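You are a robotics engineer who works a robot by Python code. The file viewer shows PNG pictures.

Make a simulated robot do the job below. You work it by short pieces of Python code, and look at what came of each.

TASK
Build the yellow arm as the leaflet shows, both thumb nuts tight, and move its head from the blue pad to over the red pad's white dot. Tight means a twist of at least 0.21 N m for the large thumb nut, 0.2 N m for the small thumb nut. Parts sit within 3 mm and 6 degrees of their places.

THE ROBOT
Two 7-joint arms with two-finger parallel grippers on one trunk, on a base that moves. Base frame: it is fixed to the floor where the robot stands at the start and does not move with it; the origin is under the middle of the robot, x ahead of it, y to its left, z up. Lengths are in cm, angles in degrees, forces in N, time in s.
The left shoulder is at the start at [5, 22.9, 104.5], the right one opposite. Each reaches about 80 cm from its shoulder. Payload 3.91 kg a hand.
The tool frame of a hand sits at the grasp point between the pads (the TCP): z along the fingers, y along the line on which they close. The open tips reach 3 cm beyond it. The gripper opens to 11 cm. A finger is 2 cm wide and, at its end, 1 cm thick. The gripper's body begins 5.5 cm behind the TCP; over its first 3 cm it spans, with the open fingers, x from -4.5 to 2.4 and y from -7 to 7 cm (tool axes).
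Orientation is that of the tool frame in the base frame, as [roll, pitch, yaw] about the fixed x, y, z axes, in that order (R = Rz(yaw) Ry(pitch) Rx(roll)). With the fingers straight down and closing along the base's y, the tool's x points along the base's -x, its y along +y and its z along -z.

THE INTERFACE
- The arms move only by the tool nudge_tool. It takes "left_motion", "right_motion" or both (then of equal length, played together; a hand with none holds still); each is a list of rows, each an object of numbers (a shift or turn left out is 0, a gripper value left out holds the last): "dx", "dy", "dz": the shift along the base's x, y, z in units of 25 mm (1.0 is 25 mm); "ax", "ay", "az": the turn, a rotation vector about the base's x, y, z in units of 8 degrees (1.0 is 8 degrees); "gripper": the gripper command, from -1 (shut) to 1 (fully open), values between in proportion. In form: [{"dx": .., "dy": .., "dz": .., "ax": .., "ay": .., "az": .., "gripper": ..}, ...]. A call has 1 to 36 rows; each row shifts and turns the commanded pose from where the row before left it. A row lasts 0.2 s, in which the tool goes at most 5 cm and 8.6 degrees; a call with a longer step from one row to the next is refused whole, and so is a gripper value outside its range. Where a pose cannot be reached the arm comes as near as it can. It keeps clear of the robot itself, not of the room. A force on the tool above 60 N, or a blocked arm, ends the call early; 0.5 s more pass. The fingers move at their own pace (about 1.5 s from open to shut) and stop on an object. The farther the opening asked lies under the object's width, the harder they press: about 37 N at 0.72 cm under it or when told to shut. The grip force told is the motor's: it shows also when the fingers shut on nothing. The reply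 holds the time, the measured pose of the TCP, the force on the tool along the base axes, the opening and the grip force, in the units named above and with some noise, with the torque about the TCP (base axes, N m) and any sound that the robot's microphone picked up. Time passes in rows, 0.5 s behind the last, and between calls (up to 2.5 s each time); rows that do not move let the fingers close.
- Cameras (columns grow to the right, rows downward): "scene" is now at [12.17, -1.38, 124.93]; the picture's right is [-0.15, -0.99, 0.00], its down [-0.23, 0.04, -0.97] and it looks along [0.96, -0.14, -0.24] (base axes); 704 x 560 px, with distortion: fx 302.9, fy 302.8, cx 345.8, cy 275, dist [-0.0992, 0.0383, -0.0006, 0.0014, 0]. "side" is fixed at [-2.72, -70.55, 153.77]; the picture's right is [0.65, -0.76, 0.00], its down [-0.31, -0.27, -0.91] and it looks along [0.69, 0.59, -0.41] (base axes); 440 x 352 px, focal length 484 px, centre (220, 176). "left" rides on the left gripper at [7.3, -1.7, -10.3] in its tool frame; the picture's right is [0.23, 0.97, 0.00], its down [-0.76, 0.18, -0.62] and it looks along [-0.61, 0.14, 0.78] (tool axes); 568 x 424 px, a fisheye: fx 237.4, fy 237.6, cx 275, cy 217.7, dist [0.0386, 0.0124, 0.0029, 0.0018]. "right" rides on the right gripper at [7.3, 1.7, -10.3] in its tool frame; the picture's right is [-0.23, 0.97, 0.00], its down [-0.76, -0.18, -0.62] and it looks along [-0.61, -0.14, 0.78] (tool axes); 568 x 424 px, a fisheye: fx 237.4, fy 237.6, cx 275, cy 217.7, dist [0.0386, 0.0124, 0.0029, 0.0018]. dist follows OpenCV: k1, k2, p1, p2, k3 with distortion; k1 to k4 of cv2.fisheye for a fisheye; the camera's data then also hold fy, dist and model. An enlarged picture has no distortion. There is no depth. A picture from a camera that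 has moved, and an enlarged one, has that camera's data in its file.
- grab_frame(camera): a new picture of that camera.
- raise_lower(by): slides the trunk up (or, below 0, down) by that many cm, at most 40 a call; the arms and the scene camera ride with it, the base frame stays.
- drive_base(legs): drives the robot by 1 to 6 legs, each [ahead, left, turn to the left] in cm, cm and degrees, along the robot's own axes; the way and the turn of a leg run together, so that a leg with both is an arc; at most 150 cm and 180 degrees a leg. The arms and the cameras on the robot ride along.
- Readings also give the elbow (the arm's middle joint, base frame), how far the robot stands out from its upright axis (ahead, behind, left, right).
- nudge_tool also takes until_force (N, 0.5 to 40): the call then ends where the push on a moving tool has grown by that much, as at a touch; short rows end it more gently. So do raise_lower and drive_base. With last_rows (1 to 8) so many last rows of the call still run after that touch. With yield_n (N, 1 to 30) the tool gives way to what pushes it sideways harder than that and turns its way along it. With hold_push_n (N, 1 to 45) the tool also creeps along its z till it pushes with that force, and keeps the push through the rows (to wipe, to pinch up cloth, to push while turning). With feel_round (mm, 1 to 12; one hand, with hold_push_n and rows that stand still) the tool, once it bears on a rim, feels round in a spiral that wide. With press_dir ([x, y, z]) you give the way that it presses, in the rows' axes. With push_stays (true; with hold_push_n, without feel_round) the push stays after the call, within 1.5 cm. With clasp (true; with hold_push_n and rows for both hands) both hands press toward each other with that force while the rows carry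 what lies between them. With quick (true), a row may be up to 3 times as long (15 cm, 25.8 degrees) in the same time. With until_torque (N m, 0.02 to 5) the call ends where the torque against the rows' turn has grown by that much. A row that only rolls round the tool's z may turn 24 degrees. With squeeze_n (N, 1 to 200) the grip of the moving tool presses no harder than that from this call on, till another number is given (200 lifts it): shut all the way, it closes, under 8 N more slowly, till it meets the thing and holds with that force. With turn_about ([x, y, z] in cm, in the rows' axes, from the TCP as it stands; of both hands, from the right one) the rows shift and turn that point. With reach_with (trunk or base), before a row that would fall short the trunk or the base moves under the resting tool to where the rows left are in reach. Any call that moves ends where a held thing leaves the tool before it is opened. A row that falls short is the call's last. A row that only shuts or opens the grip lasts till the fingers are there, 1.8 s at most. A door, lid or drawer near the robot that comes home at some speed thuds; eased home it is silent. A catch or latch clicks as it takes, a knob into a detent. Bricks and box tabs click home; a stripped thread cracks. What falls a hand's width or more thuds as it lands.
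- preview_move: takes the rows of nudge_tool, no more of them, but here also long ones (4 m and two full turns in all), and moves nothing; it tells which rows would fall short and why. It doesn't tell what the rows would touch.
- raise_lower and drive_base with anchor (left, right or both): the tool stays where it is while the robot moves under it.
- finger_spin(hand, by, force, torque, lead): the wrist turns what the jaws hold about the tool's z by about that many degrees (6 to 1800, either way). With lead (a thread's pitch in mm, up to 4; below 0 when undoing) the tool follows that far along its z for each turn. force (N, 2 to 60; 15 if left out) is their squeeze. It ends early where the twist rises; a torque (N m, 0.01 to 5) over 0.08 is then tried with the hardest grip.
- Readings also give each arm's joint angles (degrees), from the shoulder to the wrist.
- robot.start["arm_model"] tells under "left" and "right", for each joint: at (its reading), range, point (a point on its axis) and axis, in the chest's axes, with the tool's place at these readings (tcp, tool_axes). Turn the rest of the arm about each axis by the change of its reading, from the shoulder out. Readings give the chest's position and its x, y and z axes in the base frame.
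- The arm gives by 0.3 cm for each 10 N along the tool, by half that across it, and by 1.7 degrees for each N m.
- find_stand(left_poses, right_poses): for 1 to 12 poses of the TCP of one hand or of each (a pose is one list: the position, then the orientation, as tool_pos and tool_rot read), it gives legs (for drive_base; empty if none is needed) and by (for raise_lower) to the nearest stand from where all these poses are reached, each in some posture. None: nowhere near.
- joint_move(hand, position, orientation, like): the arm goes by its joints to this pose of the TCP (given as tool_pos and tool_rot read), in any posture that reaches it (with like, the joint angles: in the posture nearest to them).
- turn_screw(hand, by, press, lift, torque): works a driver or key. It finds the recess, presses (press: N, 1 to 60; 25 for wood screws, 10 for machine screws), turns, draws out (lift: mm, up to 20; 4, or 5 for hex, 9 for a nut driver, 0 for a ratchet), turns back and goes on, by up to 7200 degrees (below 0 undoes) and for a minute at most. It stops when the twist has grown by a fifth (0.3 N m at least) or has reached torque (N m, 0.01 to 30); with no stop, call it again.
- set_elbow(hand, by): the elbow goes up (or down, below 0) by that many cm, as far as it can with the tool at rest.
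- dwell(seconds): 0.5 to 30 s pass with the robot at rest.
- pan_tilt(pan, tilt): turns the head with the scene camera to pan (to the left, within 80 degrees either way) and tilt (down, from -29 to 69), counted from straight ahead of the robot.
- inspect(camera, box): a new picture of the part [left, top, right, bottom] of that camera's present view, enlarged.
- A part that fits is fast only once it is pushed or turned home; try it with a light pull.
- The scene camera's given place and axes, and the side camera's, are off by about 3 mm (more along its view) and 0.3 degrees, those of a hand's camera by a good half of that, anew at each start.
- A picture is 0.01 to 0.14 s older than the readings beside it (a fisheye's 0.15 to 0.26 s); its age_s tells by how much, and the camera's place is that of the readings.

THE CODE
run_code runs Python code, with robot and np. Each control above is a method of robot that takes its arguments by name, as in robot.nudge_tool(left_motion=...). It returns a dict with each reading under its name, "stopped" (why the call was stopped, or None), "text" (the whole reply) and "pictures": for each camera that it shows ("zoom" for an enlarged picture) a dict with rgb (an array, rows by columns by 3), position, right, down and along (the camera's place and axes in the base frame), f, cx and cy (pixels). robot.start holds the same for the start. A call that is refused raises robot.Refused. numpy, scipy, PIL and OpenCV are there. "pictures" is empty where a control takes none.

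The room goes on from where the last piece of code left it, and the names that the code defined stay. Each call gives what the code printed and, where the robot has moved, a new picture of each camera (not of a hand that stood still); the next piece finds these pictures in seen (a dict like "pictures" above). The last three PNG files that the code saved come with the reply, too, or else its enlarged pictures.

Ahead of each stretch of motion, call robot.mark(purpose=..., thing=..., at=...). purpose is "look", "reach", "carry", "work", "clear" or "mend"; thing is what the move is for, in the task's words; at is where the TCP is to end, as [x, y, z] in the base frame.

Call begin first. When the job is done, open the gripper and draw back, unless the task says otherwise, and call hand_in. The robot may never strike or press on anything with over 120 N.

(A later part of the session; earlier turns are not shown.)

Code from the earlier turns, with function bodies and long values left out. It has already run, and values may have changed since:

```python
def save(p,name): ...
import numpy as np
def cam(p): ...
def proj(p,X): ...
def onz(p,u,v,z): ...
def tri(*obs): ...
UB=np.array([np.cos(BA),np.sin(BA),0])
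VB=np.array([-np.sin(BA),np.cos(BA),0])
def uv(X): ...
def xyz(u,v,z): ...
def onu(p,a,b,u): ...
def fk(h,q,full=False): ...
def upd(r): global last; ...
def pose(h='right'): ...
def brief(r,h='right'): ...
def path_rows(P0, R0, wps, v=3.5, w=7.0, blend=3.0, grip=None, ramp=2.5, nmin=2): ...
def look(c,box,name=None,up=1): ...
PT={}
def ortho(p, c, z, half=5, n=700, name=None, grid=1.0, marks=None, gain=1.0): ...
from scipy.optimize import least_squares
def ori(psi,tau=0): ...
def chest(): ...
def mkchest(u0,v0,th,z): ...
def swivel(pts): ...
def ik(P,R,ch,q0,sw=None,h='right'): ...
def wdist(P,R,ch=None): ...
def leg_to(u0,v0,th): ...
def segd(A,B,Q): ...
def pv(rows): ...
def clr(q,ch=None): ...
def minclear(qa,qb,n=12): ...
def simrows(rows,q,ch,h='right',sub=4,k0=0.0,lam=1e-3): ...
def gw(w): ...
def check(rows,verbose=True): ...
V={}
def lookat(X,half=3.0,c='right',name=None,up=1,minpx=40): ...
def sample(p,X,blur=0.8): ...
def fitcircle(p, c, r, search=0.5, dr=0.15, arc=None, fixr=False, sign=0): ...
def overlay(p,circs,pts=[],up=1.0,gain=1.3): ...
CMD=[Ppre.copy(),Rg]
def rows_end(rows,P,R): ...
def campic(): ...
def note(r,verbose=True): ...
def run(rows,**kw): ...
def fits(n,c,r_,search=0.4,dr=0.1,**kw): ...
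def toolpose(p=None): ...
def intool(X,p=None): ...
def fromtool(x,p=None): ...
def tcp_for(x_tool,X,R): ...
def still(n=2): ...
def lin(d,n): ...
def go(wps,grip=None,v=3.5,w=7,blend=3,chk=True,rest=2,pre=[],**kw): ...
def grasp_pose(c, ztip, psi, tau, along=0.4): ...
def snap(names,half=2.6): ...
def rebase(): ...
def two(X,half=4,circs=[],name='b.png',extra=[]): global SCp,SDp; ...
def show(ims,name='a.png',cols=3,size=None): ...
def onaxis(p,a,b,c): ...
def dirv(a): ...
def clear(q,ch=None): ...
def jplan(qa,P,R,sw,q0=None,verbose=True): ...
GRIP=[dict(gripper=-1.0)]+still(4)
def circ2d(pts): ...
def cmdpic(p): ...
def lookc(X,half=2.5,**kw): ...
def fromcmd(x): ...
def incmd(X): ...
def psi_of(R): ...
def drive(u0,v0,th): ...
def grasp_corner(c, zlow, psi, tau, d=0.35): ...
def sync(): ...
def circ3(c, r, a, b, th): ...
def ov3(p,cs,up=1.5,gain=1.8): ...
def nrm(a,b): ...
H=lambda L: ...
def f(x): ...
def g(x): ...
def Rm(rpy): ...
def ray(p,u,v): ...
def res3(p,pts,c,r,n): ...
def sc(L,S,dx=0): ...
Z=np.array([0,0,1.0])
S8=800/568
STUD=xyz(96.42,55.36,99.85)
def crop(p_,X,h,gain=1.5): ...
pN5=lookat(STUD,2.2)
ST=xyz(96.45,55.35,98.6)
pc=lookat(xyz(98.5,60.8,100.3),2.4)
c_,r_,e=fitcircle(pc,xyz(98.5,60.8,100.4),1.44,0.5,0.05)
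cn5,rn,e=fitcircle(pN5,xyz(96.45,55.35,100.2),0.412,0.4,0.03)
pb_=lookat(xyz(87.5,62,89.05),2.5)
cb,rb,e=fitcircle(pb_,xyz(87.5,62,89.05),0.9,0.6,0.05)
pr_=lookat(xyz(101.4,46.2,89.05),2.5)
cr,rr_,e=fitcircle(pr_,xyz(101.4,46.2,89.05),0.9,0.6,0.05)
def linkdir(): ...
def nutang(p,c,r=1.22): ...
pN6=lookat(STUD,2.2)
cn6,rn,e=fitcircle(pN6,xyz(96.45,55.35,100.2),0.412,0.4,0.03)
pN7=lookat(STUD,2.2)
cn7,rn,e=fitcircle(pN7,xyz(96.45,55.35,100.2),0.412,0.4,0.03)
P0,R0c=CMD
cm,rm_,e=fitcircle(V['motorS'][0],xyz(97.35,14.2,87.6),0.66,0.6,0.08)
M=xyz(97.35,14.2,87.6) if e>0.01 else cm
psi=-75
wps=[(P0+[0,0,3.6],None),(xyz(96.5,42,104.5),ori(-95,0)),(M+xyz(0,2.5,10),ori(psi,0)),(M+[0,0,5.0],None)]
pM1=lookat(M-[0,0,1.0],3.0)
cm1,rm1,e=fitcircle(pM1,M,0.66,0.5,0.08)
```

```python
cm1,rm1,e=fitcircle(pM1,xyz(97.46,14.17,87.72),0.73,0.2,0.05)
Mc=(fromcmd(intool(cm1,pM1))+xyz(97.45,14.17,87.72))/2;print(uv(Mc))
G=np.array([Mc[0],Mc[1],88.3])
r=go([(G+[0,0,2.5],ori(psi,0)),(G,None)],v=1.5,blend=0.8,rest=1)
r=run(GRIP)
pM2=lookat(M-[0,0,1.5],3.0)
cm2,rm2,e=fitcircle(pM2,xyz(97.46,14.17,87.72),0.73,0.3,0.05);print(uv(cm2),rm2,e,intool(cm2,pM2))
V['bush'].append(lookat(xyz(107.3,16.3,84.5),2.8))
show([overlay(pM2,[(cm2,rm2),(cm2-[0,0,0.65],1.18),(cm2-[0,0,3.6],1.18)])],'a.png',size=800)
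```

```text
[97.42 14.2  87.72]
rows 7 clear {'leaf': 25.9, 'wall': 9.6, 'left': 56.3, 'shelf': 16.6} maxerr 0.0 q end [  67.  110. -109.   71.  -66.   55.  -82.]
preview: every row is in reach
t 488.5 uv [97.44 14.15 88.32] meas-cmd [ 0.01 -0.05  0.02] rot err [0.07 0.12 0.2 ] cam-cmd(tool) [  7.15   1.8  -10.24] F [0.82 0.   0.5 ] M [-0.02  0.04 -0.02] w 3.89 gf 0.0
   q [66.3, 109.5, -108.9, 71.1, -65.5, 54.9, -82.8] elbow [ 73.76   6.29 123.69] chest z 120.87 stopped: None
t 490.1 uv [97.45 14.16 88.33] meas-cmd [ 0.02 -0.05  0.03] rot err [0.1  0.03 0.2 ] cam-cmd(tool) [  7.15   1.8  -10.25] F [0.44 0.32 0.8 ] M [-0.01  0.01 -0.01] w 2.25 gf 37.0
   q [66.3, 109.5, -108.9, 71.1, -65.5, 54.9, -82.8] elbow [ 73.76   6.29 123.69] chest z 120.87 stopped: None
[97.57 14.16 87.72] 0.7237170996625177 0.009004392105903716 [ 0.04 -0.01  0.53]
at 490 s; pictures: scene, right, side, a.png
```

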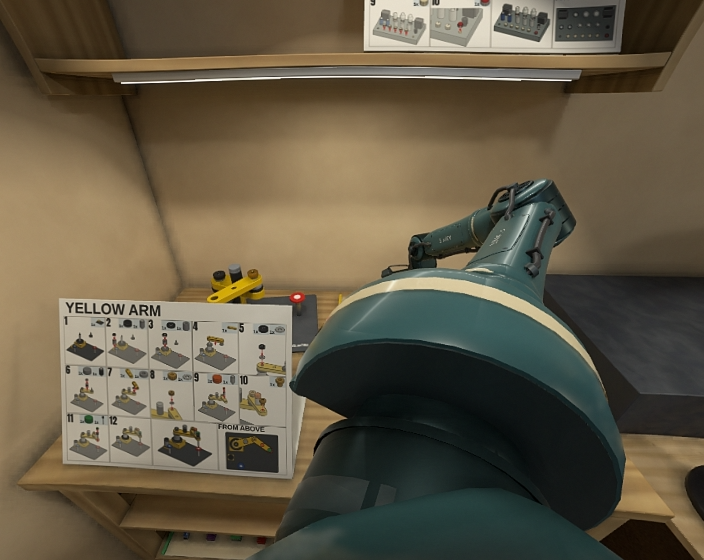

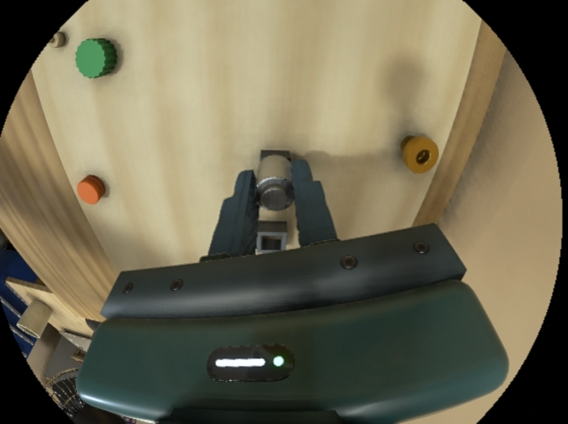

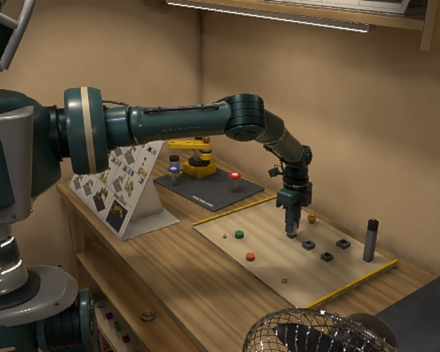

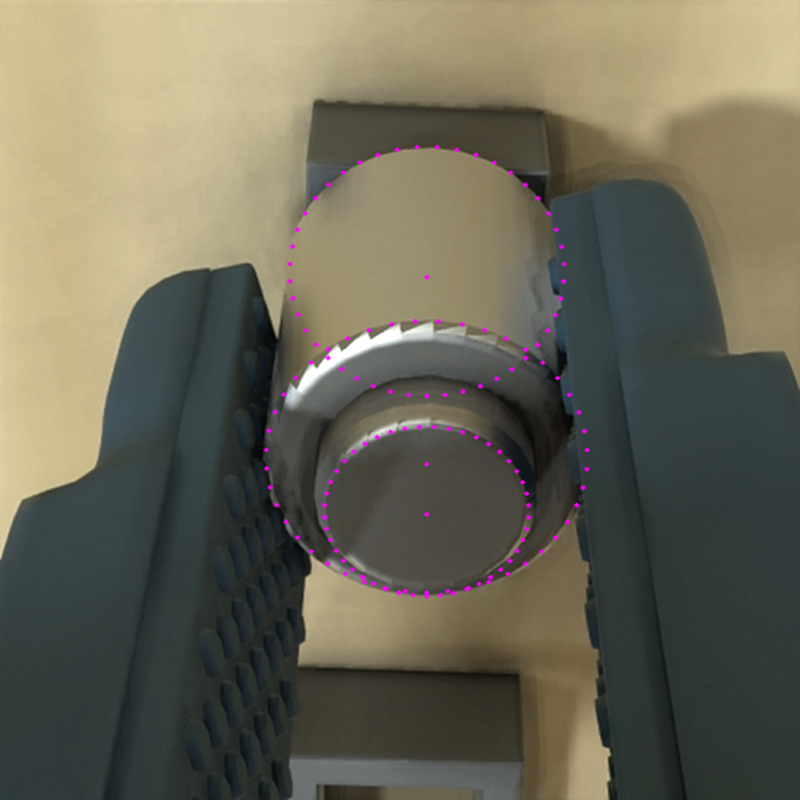

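```python
HELD={'top':np.array([0.04,0.0,0.53]),'bot':np.array([0.04,0,4.15])}
HM=ST+dirv(143.0)*5.8;print(uv(HM))
Rp=ori(-65,0);Pp=tcp_for(HELD['bot'],HM+[0,0,1.15+0.7],Rp)
robot.mark(purpose='carry',thing='small motor',at=list(Pp+[0,0,-1.85]))
P0=CMD[0]
wps=[(P0+[0,0,6],None),(xyz(93.5,34,104.5),ori(-70,0)),(Pp+xyz(0,-3.5,2.0),Rp),(Pp,None)]
r=go(wps,v=3.6,w=7,blend=2.5)
pM3=lookat(fromcmd(HELD['bot']),3.0)
cm3,rm3,e=fitcircle(pM3,fromtool(HELD['top'],pM3),0.725,0.2,0.03);print(uv(cm3),rm3,e,intool(cm3,pM3))
hm,rh,e=fitcircle(pM3,HM,0.685,0.4,0.02,arc=[(45,160)],fixr=True);print('hole',uv(hm),rh,e)
pE3=lookat(ST+dirv(143)*11,2.2);he,re_,e=fitcircle(pE3,ST+dirv(143)*11,0.925,0.4,0.02);print('E',uv(he),re_,e)
show([overlay(pM3,[(cm3,rm3),(cm3-[0,0,3.6],1.17),(hm,rh)])],'a.png',size=800)
two(HM+[0,0,0.6],3)
```

```text
[91.82 58.84 98.6 ]
rows 20 clear {'leaf': 5.7, 'wall': 9.6, 'left': 16.5, 'shelf': 9.3} maxerr 0.0 q end [  76.   56.  -57.   56. -109.  103.  -50.]
preview: every row is in reach
t 494.3 uv [ 91.84  58.72 104.49] meas-cmd [ 0.01 -0.08 -0.11] rot err [-0.23 -0.22 -0.1 ] cam-cmd(tool) [  7.12   1.71 -10.13] F [ 0.19 -0.78 -0.3 ] M [0.01 0.01 0.  ] w 2.25 gf 37.0
   q [75.1, 56.5, -56.8, 56.7, -108.9, 102.5, -49.0] elbow [ 77.86  32.74 117.7 ] chest z 121.3 stopped: None
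[ 91.92  58.67 103.95] 0.7032353437997683 0.006271497265846785 [ 0.06 -0.02  0.53]
hole [91.84 58.76 98.6 ] 0.685 0.009589999820204587
E [87.69 61.92 98.6 ] 0.9332201699369609 0.002022445356810434
at 494 s; pictures: scene, right, side, a.png, b.png
```

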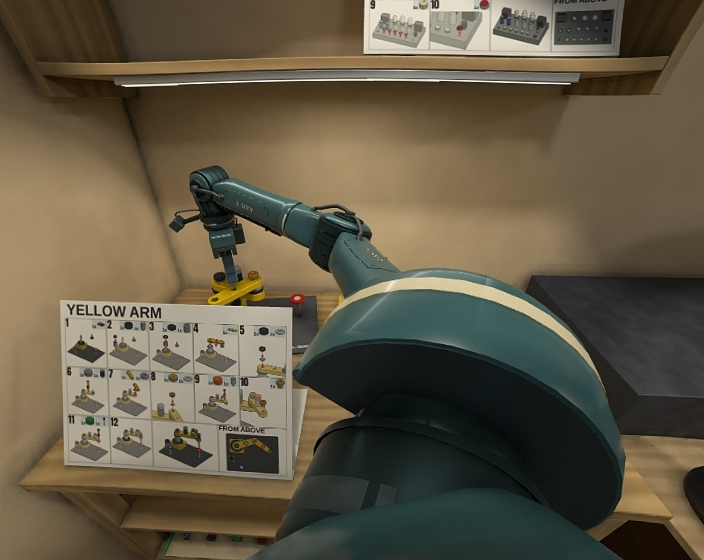

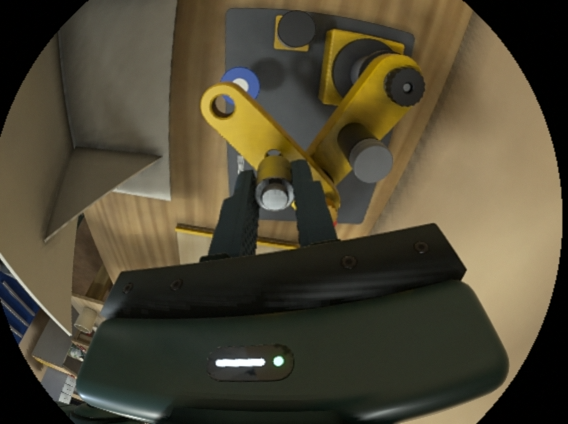

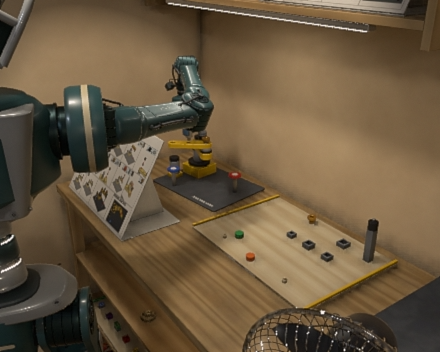

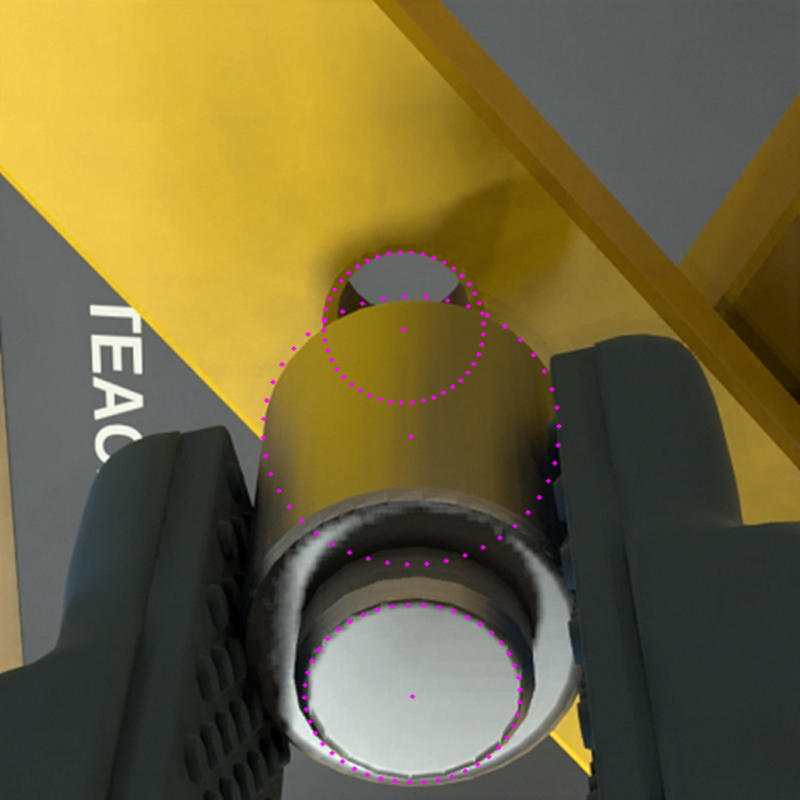

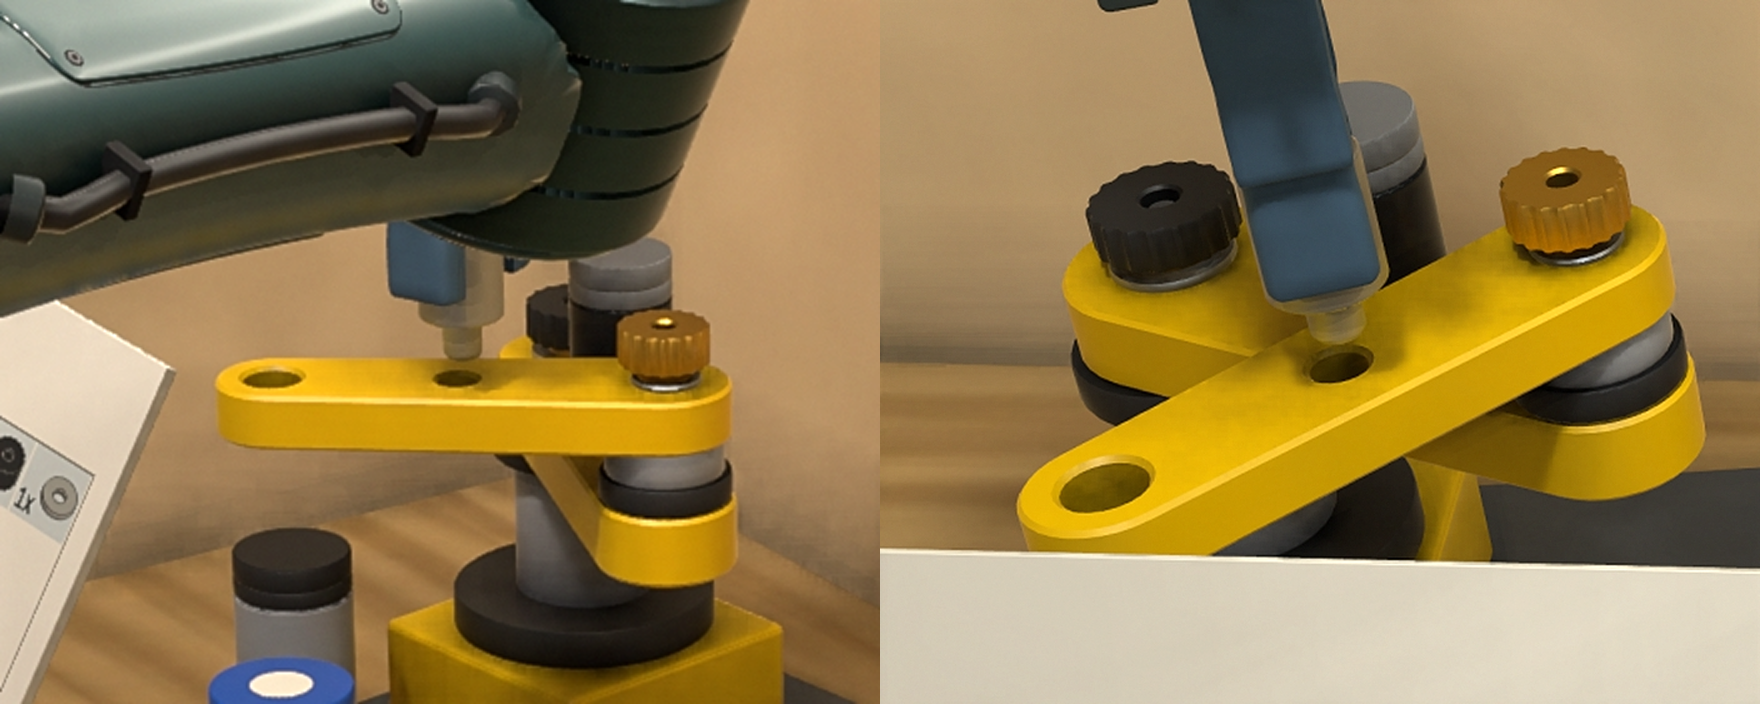

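```python
rows=lin(xyz(-0.12,0.07,-0.3),1)+lin([0,0,-2.2],11)
r=run(rows,until_force=12)
two(HM+[0,0,0.6],3,extra=[overlay(lookat(HM+[0,0,1.5],3.0),[])])
```

```text
t 496.9 uv [ 91.76  58.81 102.66] meas-cmd [ 0.04 -0.07  0.56] rot err [-0.01 -0.22 -0.2 ] cam-cmd(tool) [  7.13   1.75 -10.78] F [1.28 1.87 8.1 ] M [-0.02  0.09  0.03] w 2.25 gf 37.5
   q [72.6, 56.7, -56.8, 57.1, -108.4, 99.9, -48.8] elbow [ 78.01  32.49 117.03] chest z 121.4 stopped: None
   >> heard: snap
scaled 0.7711038961038961
at 497 s; pictures: scene, right, side, b.png
```

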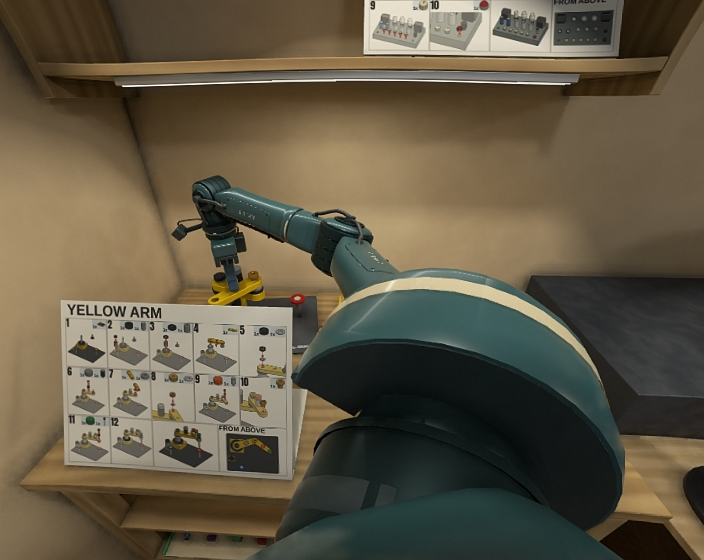

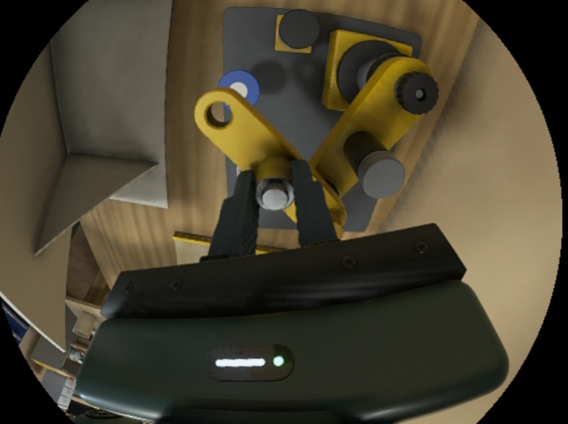

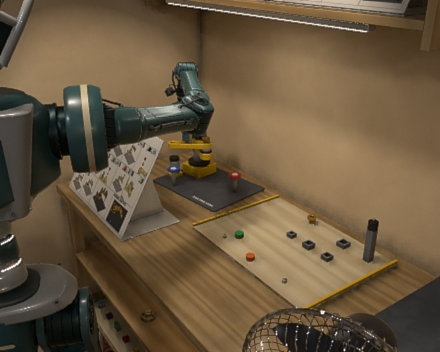

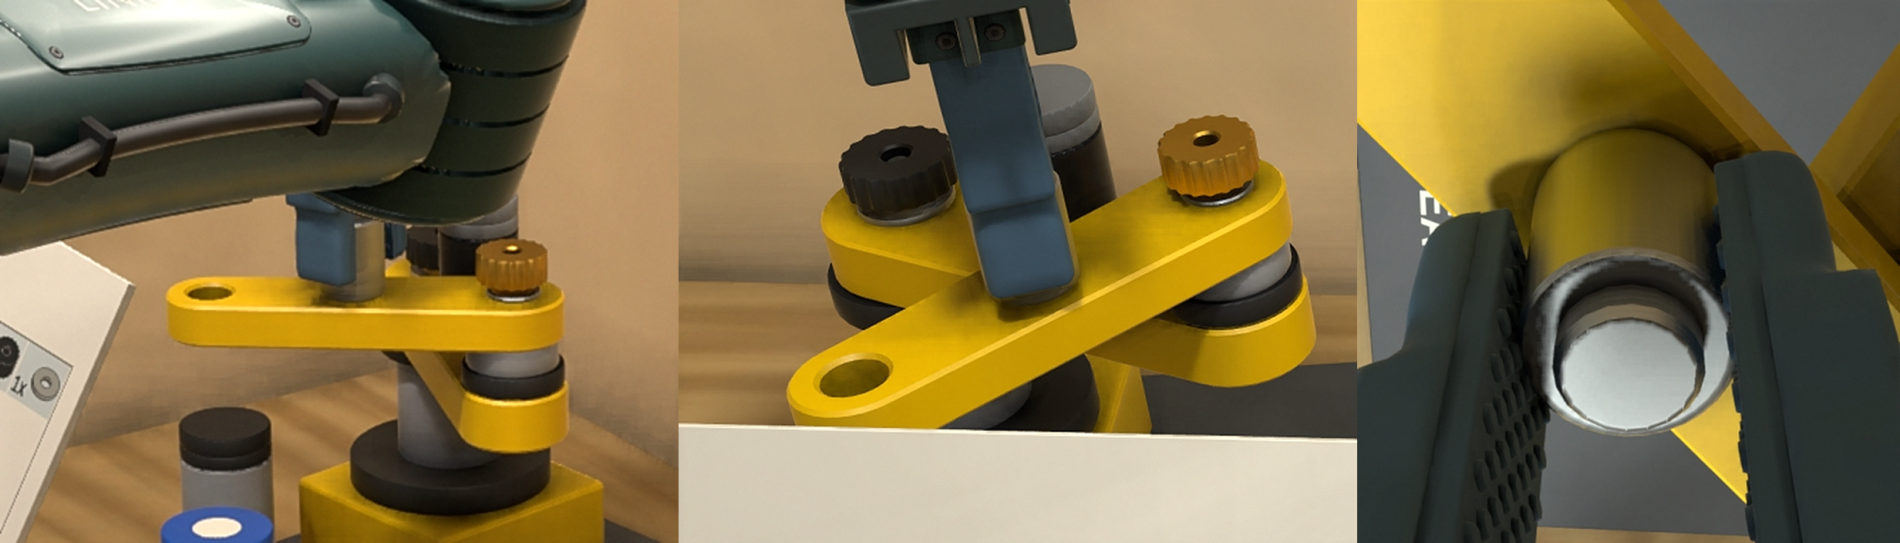

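```python
MS_cmd=(CMD[0].copy(),CMD[1]);MS=xyz(91.74,58.9,102.13)
ims=fits('capO',xyz(81.4,12.1,84.1),1.13,search=0.5,dr=0.06)
show(ims,'b.png')
P0,R0c=CMD
robot.mark(purpose='clear',thing='small motor',at=list(P0+[0,0,4.5]))
r=run([dict(gripper=gw(3.8))])
O=xyz(81.35,12.1,84.1);psi=-65
robot.mark(purpose='reach',thing='orange cap',at=list(O+[0,0,2.2]))
wps=[(P0+[0,0,5.0],None),(xyz(89,42,106),ori(-65,0)),(O+xyz(0.5,3,12),ori(psi,0)),(O+[0,0,5.4],None)]
r=go(wps,v=3.8,w=7.5,blend=2.5);sync()
pO=lookat(O,2.4);V['capO'].append(pO)
ims=fits('capO',O,1.13,search=0.4,dr=0.06)
show(ims,'a.png')
```

```text
capO [81.22 12.05 84.1 ] 1.162 0.008
  capO [81.26 12.17 84.1 ] 1.152 0.005
  tri [81.46 11.95 84.56] [0.05, 0.05]
t 497.9 uv [ 91.78  58.81 102.44] meas-cmd [ 0.06 -0.06  0.34] rot err [ 0.04 -0.09 -0.1 ] cam-cmd(tool) [  7.27   1.8  -10.68] F [-0.32  0.02 -0.1 ] M [-0.01 -0.   -0.01] w 3.84 gf 0.0
   q [72.6, 56.6, -56.9, 57.0, -108.3, 99.9, -48.8] elbow [ 78.01  32.49 117.03] chest z 121.34 stopped: None
rows 21 clear {'leaf': 5.5, 'wall': 15.5, 'left': 16.4, 'shelf': 8.3} maxerr 0.0 q end [  65.  134. -112.  112.  -87.   47.  -72.]
preview: every row is in reach
t 502.2 uv [81.42 12.09 89.41] meas-cmd [ 0.07 -0.01 -0.09] rot err [ 0.04 -0.09 -0.1 ] cam-cmd(tool) [  7.1    1.74 -10.29] F [-0.27 -0.58  0.4 ] M [ 0.   -0.01  0.  ] w 3.84 gf 0.0
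   q [65.8, 135.4, -111.2, 112.7, -87.1, 48.3, -72.1] elbow [ 63.18  -1.75 128.33] chest z 120.25 stopped: None
  capO [81.22 12.05 84.1 ] 1.162 0.007
  capO [81.26 12.17 84.1 ] 1.152 0.005
  capO [81.32 12.08 84.1 ] 1.181 0.005
  tri [81.29 12.09 84.18] [0.07, 0.05, 0.03]
at 502 s; pictures: scene, right, side, b.png, a.png
```

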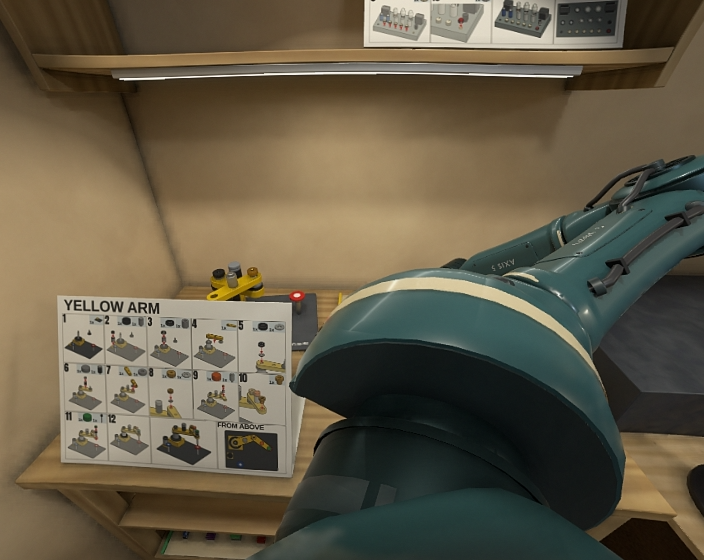

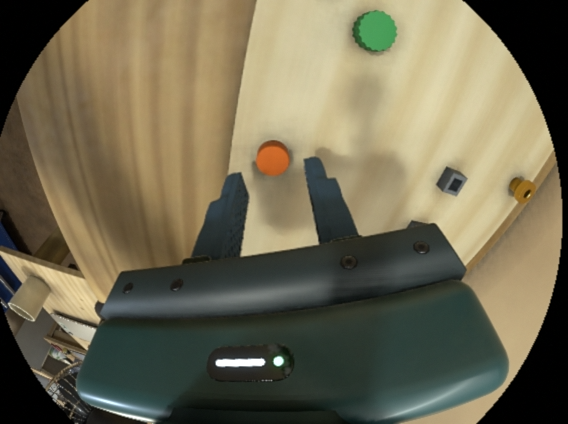

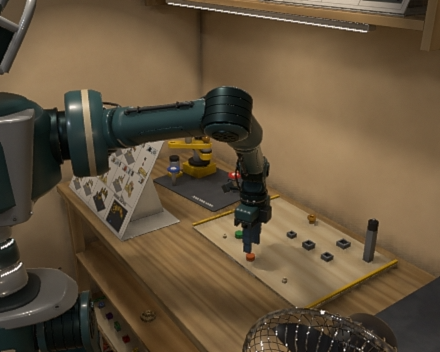

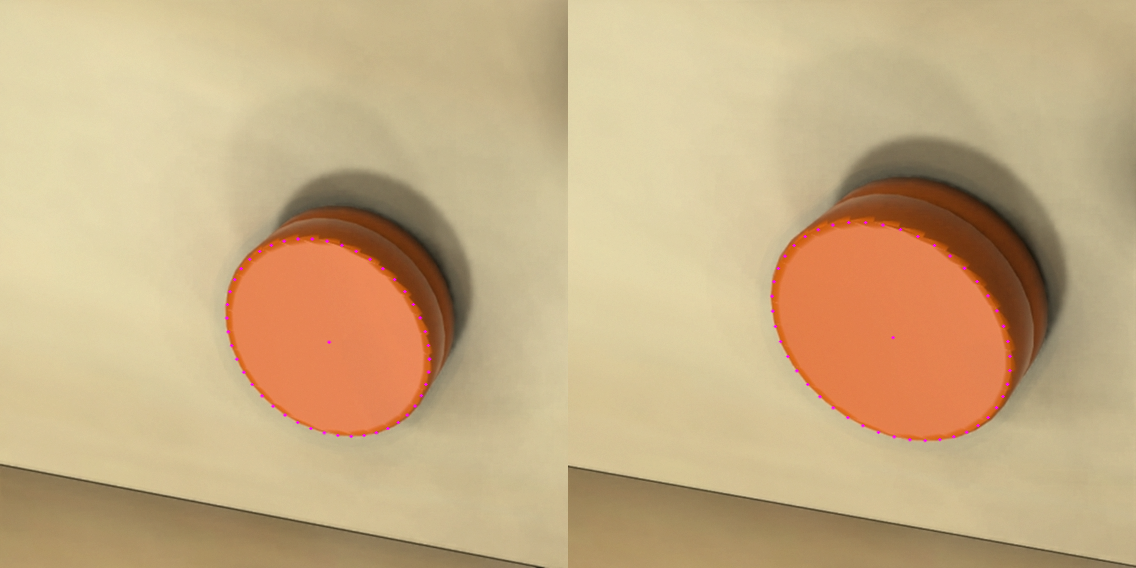

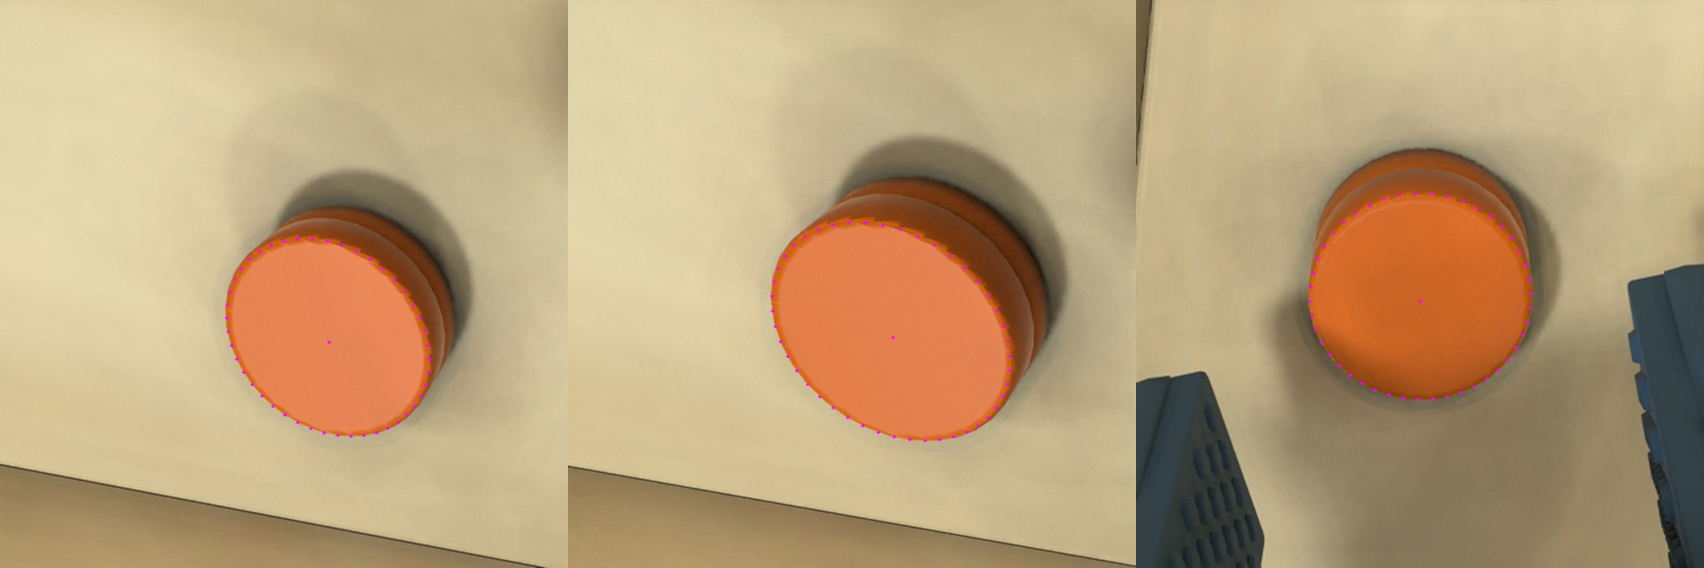

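```python
co,ro,e=fitcircle(pO,xyz(81.3,12.1,84.17),1.17,0.3,0.04)
Oc=(fromcmd(intool(co,pO))+xyz(81.29,12.09,84.17))/2;print(uv(Oc))
G=np.array([Oc[0],Oc[1],86.1])
r=go([(G+[0,0,1.5],ori(psi,0)),(G,None)],v=1.2,blend=0.8,rest=1)
r=run(GRIP)
pO2=lookat(O,2.2)
co2,ro,e=fitcircle(pO2,xyz(81.3,12.1,84.17),1.17,0.3,0.04);print(uv(co2),ro,e,intool(co2,pO2))
V['capGreen']=[lookat(xyz(85.8,22.5,84.2),2.4)]
show([overlay(pO2,[(co2,ro),(co2-[0,0,1.27],1.17)]),V['capGreen'][0]['rgb']],'a.png',size=800)
```

```text
[81.28 12.13 84.15]
rows 7 clear {'leaf': 19.7, 'wall': 25.9, 'left': 56.3, 'shelf': 21.8} maxerr 0.0 q end [  68.  131. -118.  110.  -90.   44.  -70.]
preview: every row is in reach
t 503.8 uv [81.2  12.06 86.07] meas-cmd [-0.08 -0.07 -0.03] rot err [-0.05 -0.13 -0.1 ] cam-cmd(tool) [  7.16   1.56 -10.35] F [0.87 0.63 0.2 ] M [ 0.01 -0.04 -0.03] w 3.84 gf 0.1
   q [67.8, 131.5, -117.4, 110.2, -90.0, 43.7, -69.9] elbow [ 65.38  -1.13 126.76] chest z 120.44 stopped: None
t 505.4 uv [81.2  12.06 86.07] meas-cmd [-0.08 -0.07 -0.03] rot err [-0.05 -0.13 -0.1 ] cam-cmd(tool) [  7.16   1.56 -10.35] F [-0.63 -0.36 -0.6 ] M [-0.01  0.02 -0.02] w 2.33 gf 37.4
   q [67.8, 131.5, -117.4, 110.2, -90.0, 43.7, -69.9] elbow [ 65.38  -1.13 126.76] chest z 120.44 stopped: None
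[81.13 12.08 84.17] 1.1681588522059636 0.0037187847645537343 [ 0.14 -0.01  2.  ]
at 505 s; pictures: scene, right, side, a.png
```

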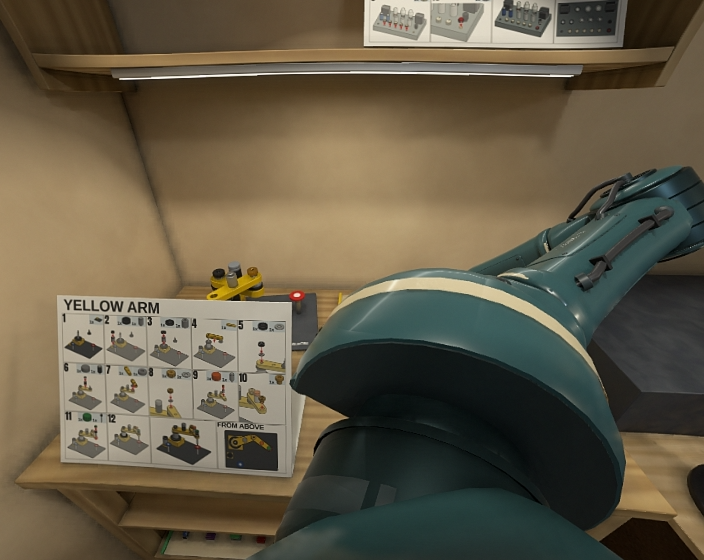

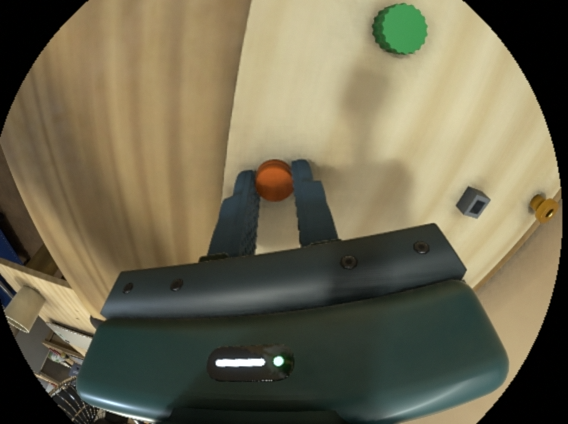

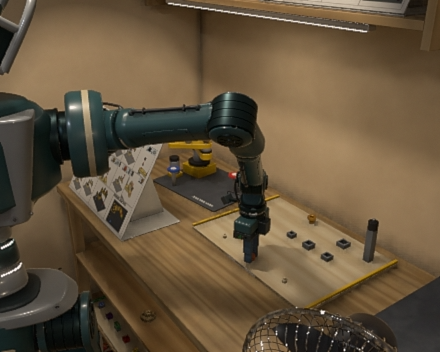

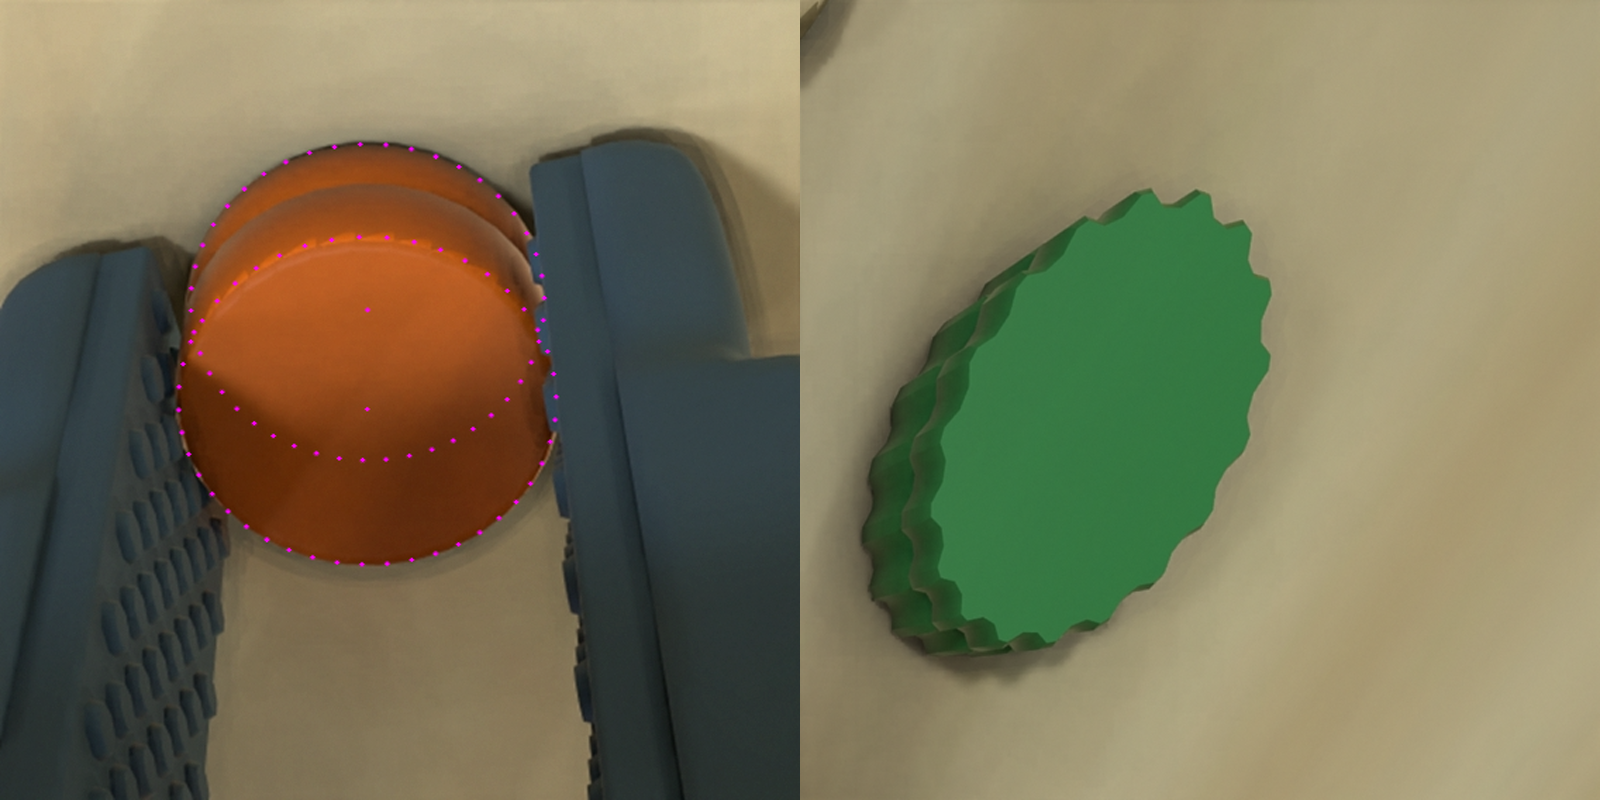

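```python
HELD={'top':np.array([0.14,0.0,2.0]),'bot':np.array([0.14,0,3.27])}
Rp=ori(-40,0);Pp=tcp_for(HELD['bot'],MS+[0,0,0.65],Rp)
robot.mark(purpose='carry',thing='orange cap',at=list(Pp+[0,0,-1.25]))
P0=CMD[0]
wps=[(P0+[0,0,6],None),(xyz(87,35,105.5),ori(-50,0)),(Pp+xyz(-0.3,-3.5,1.6),Rp),(Pp,None)]
r=go(wps,v=3.8,w=7,blend=2.5)
pO3=lookat(fromcmd(HELD['bot']),2.8)
co3,ro,e=fitcircle(pO3,fromtool(HELD['top'],pO3),1.168,0.2,0.03);print(uv(co3),ro,e,intool(co3,pO3))
show([overlay(pO3,[(co3,ro),(co3-[0,0,1.27],1.17),(MS-[0,0,0.65],1.16),(MS-[0,0,3.55],1.16)])],'a.png',size=800)
two(MS,3)
```

```text
rows 20 clear {'leaf': 5.1, 'wall': 16.7, 'left': 18.1, 'shelf': 8.1} maxerr 0.0 q end [  76.   55.  -52.   56. -112.  107.  -75.]
preview: every row is in reach
t 509.5 uv [ 91.75  58.65 105.98] meas-cmd [-0.1  -0.16 -0.07] rot err [-0.28 -0.02  0.1 ] cam-cmd(tool) [  7.32   1.55 -10.33] F [ 0.17 -0.68 -0.5 ] M [ 0.   -0.01  0.  ] w 2.33 gf 37.3
   q [75.5, 55.5, -52.5, 56.4, -111.7, 106.3, -75.0] elbow [ 77.85  33.39 117.57] chest z 120.9 stopped: None
[ 91.67  58.77 104.12] 1.1570182470782193 0.008419126653125206 [ 0.11 -0.01  2.  ]
at 510 s; pictures: scene, right, side, a.png, b.png
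```

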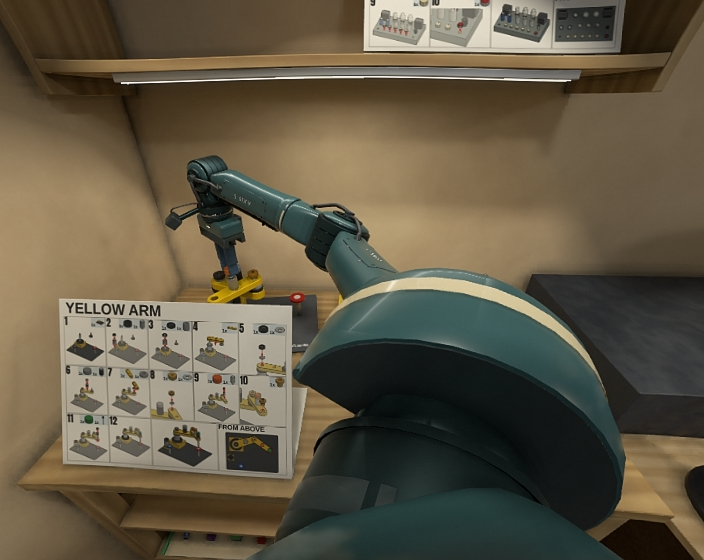

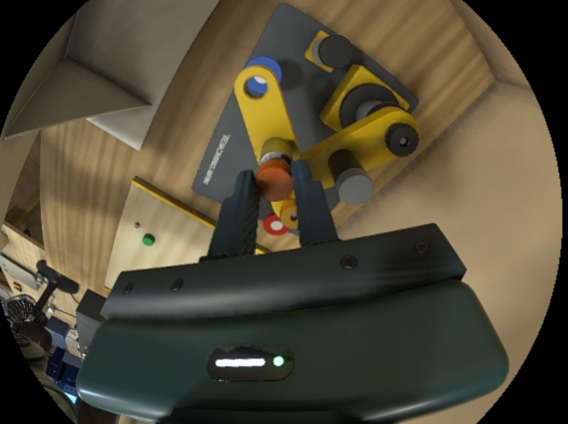

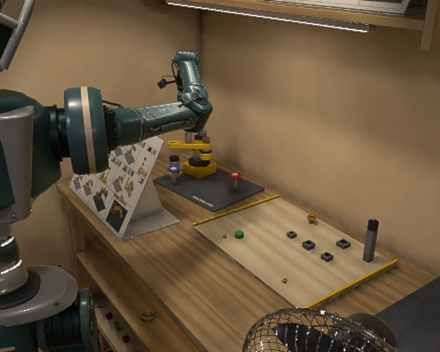

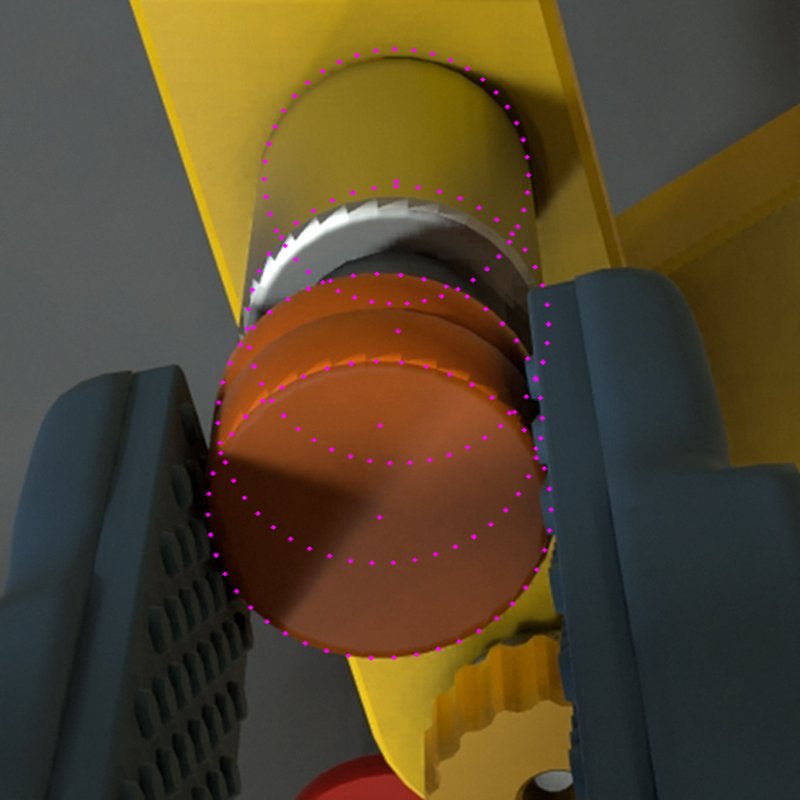

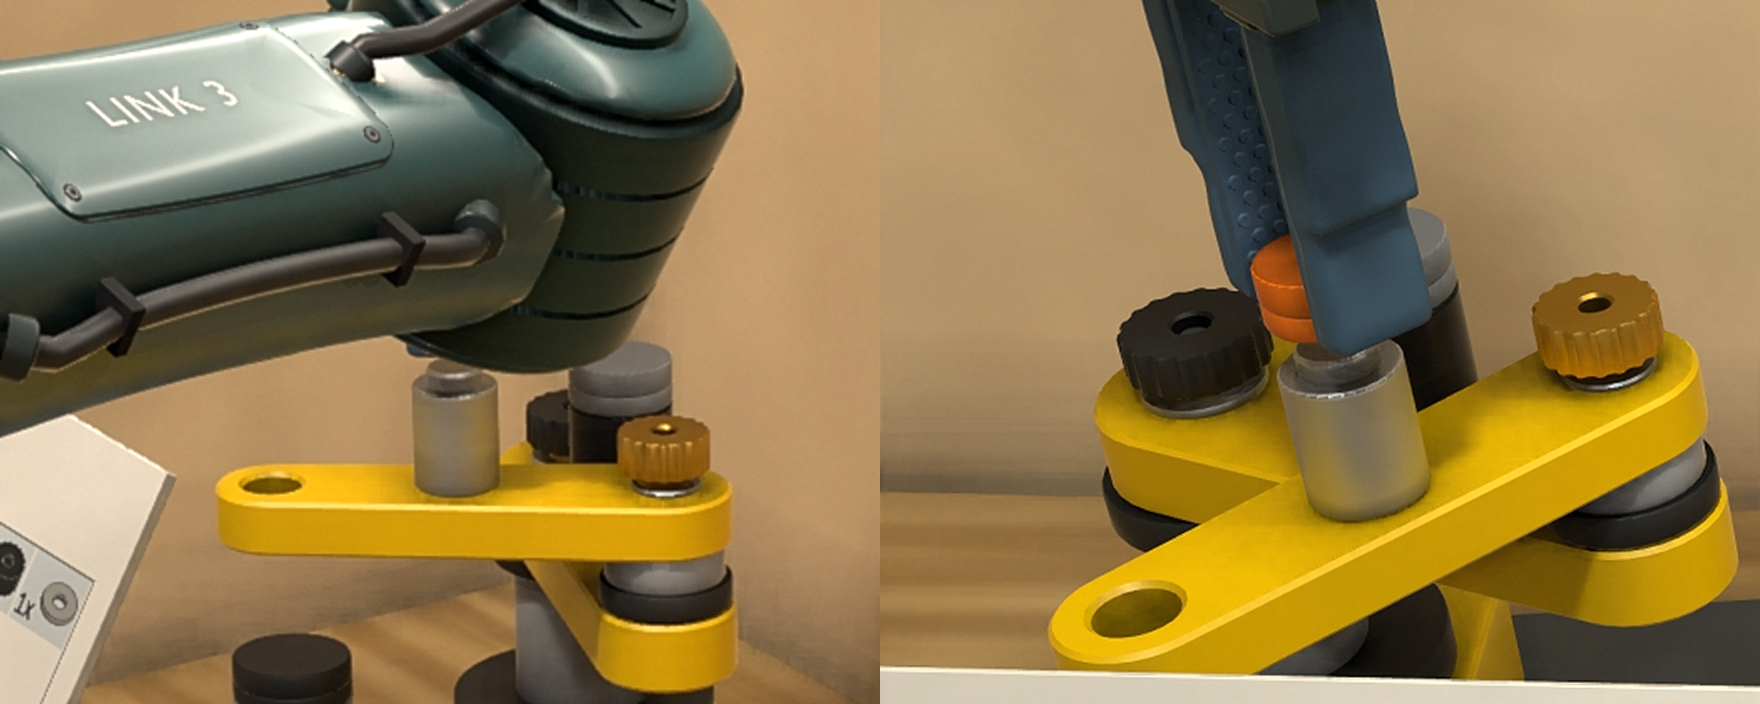

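```python
rim=sc([(250,290),(270,250),(305,218),(350,201),(395,198),(440,203),(490,227),(525,265)],S8)
base=sc([(268,150),(290,100),(330,70),(395,57),(455,70),(500,102),(525,150)],S8)
for z0 in [98.55,98.7]:
    s_=least_squares(lambda x:np.r_[res3(pO3,rim,xyz(x[0],x[1],z0+2.93),1.16,Z),res3(pO3,base,xyz(x[0],x[1],z0),1.16,Z)],[91.7,58.9],diff_step=1e-4);print(z0,s_.x.round(2),s_.fun.round(2))
print('cap',uv(co3),uv(fromtool(HELD['top'],pO3)))
```

```text
98.55 [91.76 58.83] [ 0.01  0.02  0.02 -0.   -0.03 -0.02 -0.01 -0.01 -0.02  0.02  0.01 -0.02 -0.    0.03  0.03]
98.7 [91.73 58.88] [ 0.01  0.02  0.02  0.   -0.02 -0.01 -0.01 -0.01 -0.02  0.01  0.   -0.02 -0.01  0.02  0.03]
cap [ 91.67  58.77 104.12] [ 91.66  58.79 104.12]
at 510 s; pictures: none, as the robot has not moved
```

```python
rows=lin(xyz(0.08,0.04,-0.3),1)+lin([0,0,-1.7],9)
r=run(rows,until_force=12)
two(MS,3,extra=[overlay(lookat(MS,2.8),[])])
```

```text
t 512.3 uv [ 91.9   58.69 104.79] meas-cmd [-0.03 -0.16  0.74] rot err [ 0.15 -0.13  0.  ] cam-cmd(tool) [  7.22   1.53 -11.13] F [-1.84  0.36  2.2 ] M [-0.04  0.04  0.  ] w 2.33 gf 37.1
   q [74.0, 55.6, -52.6, 56.4, -111.3, 104.4, -75.0] elbow [ 77.8   33.12 116.98] chest z 120.9 stopped: stopped in row 10 (right hand): the force on the tool changed by as much as was asked; the commanded pose now lies on the row's line, as far along as the tool got
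   >> heard: snap
   >> stopped in row 10 (right hand): the force on the tool changed by as much as was asked; the commanded pose now lies on the row's line, as far along as the tool got
scaled 0.7711038961038961
at 512 s; pictures: scene, right, side, b.png
```

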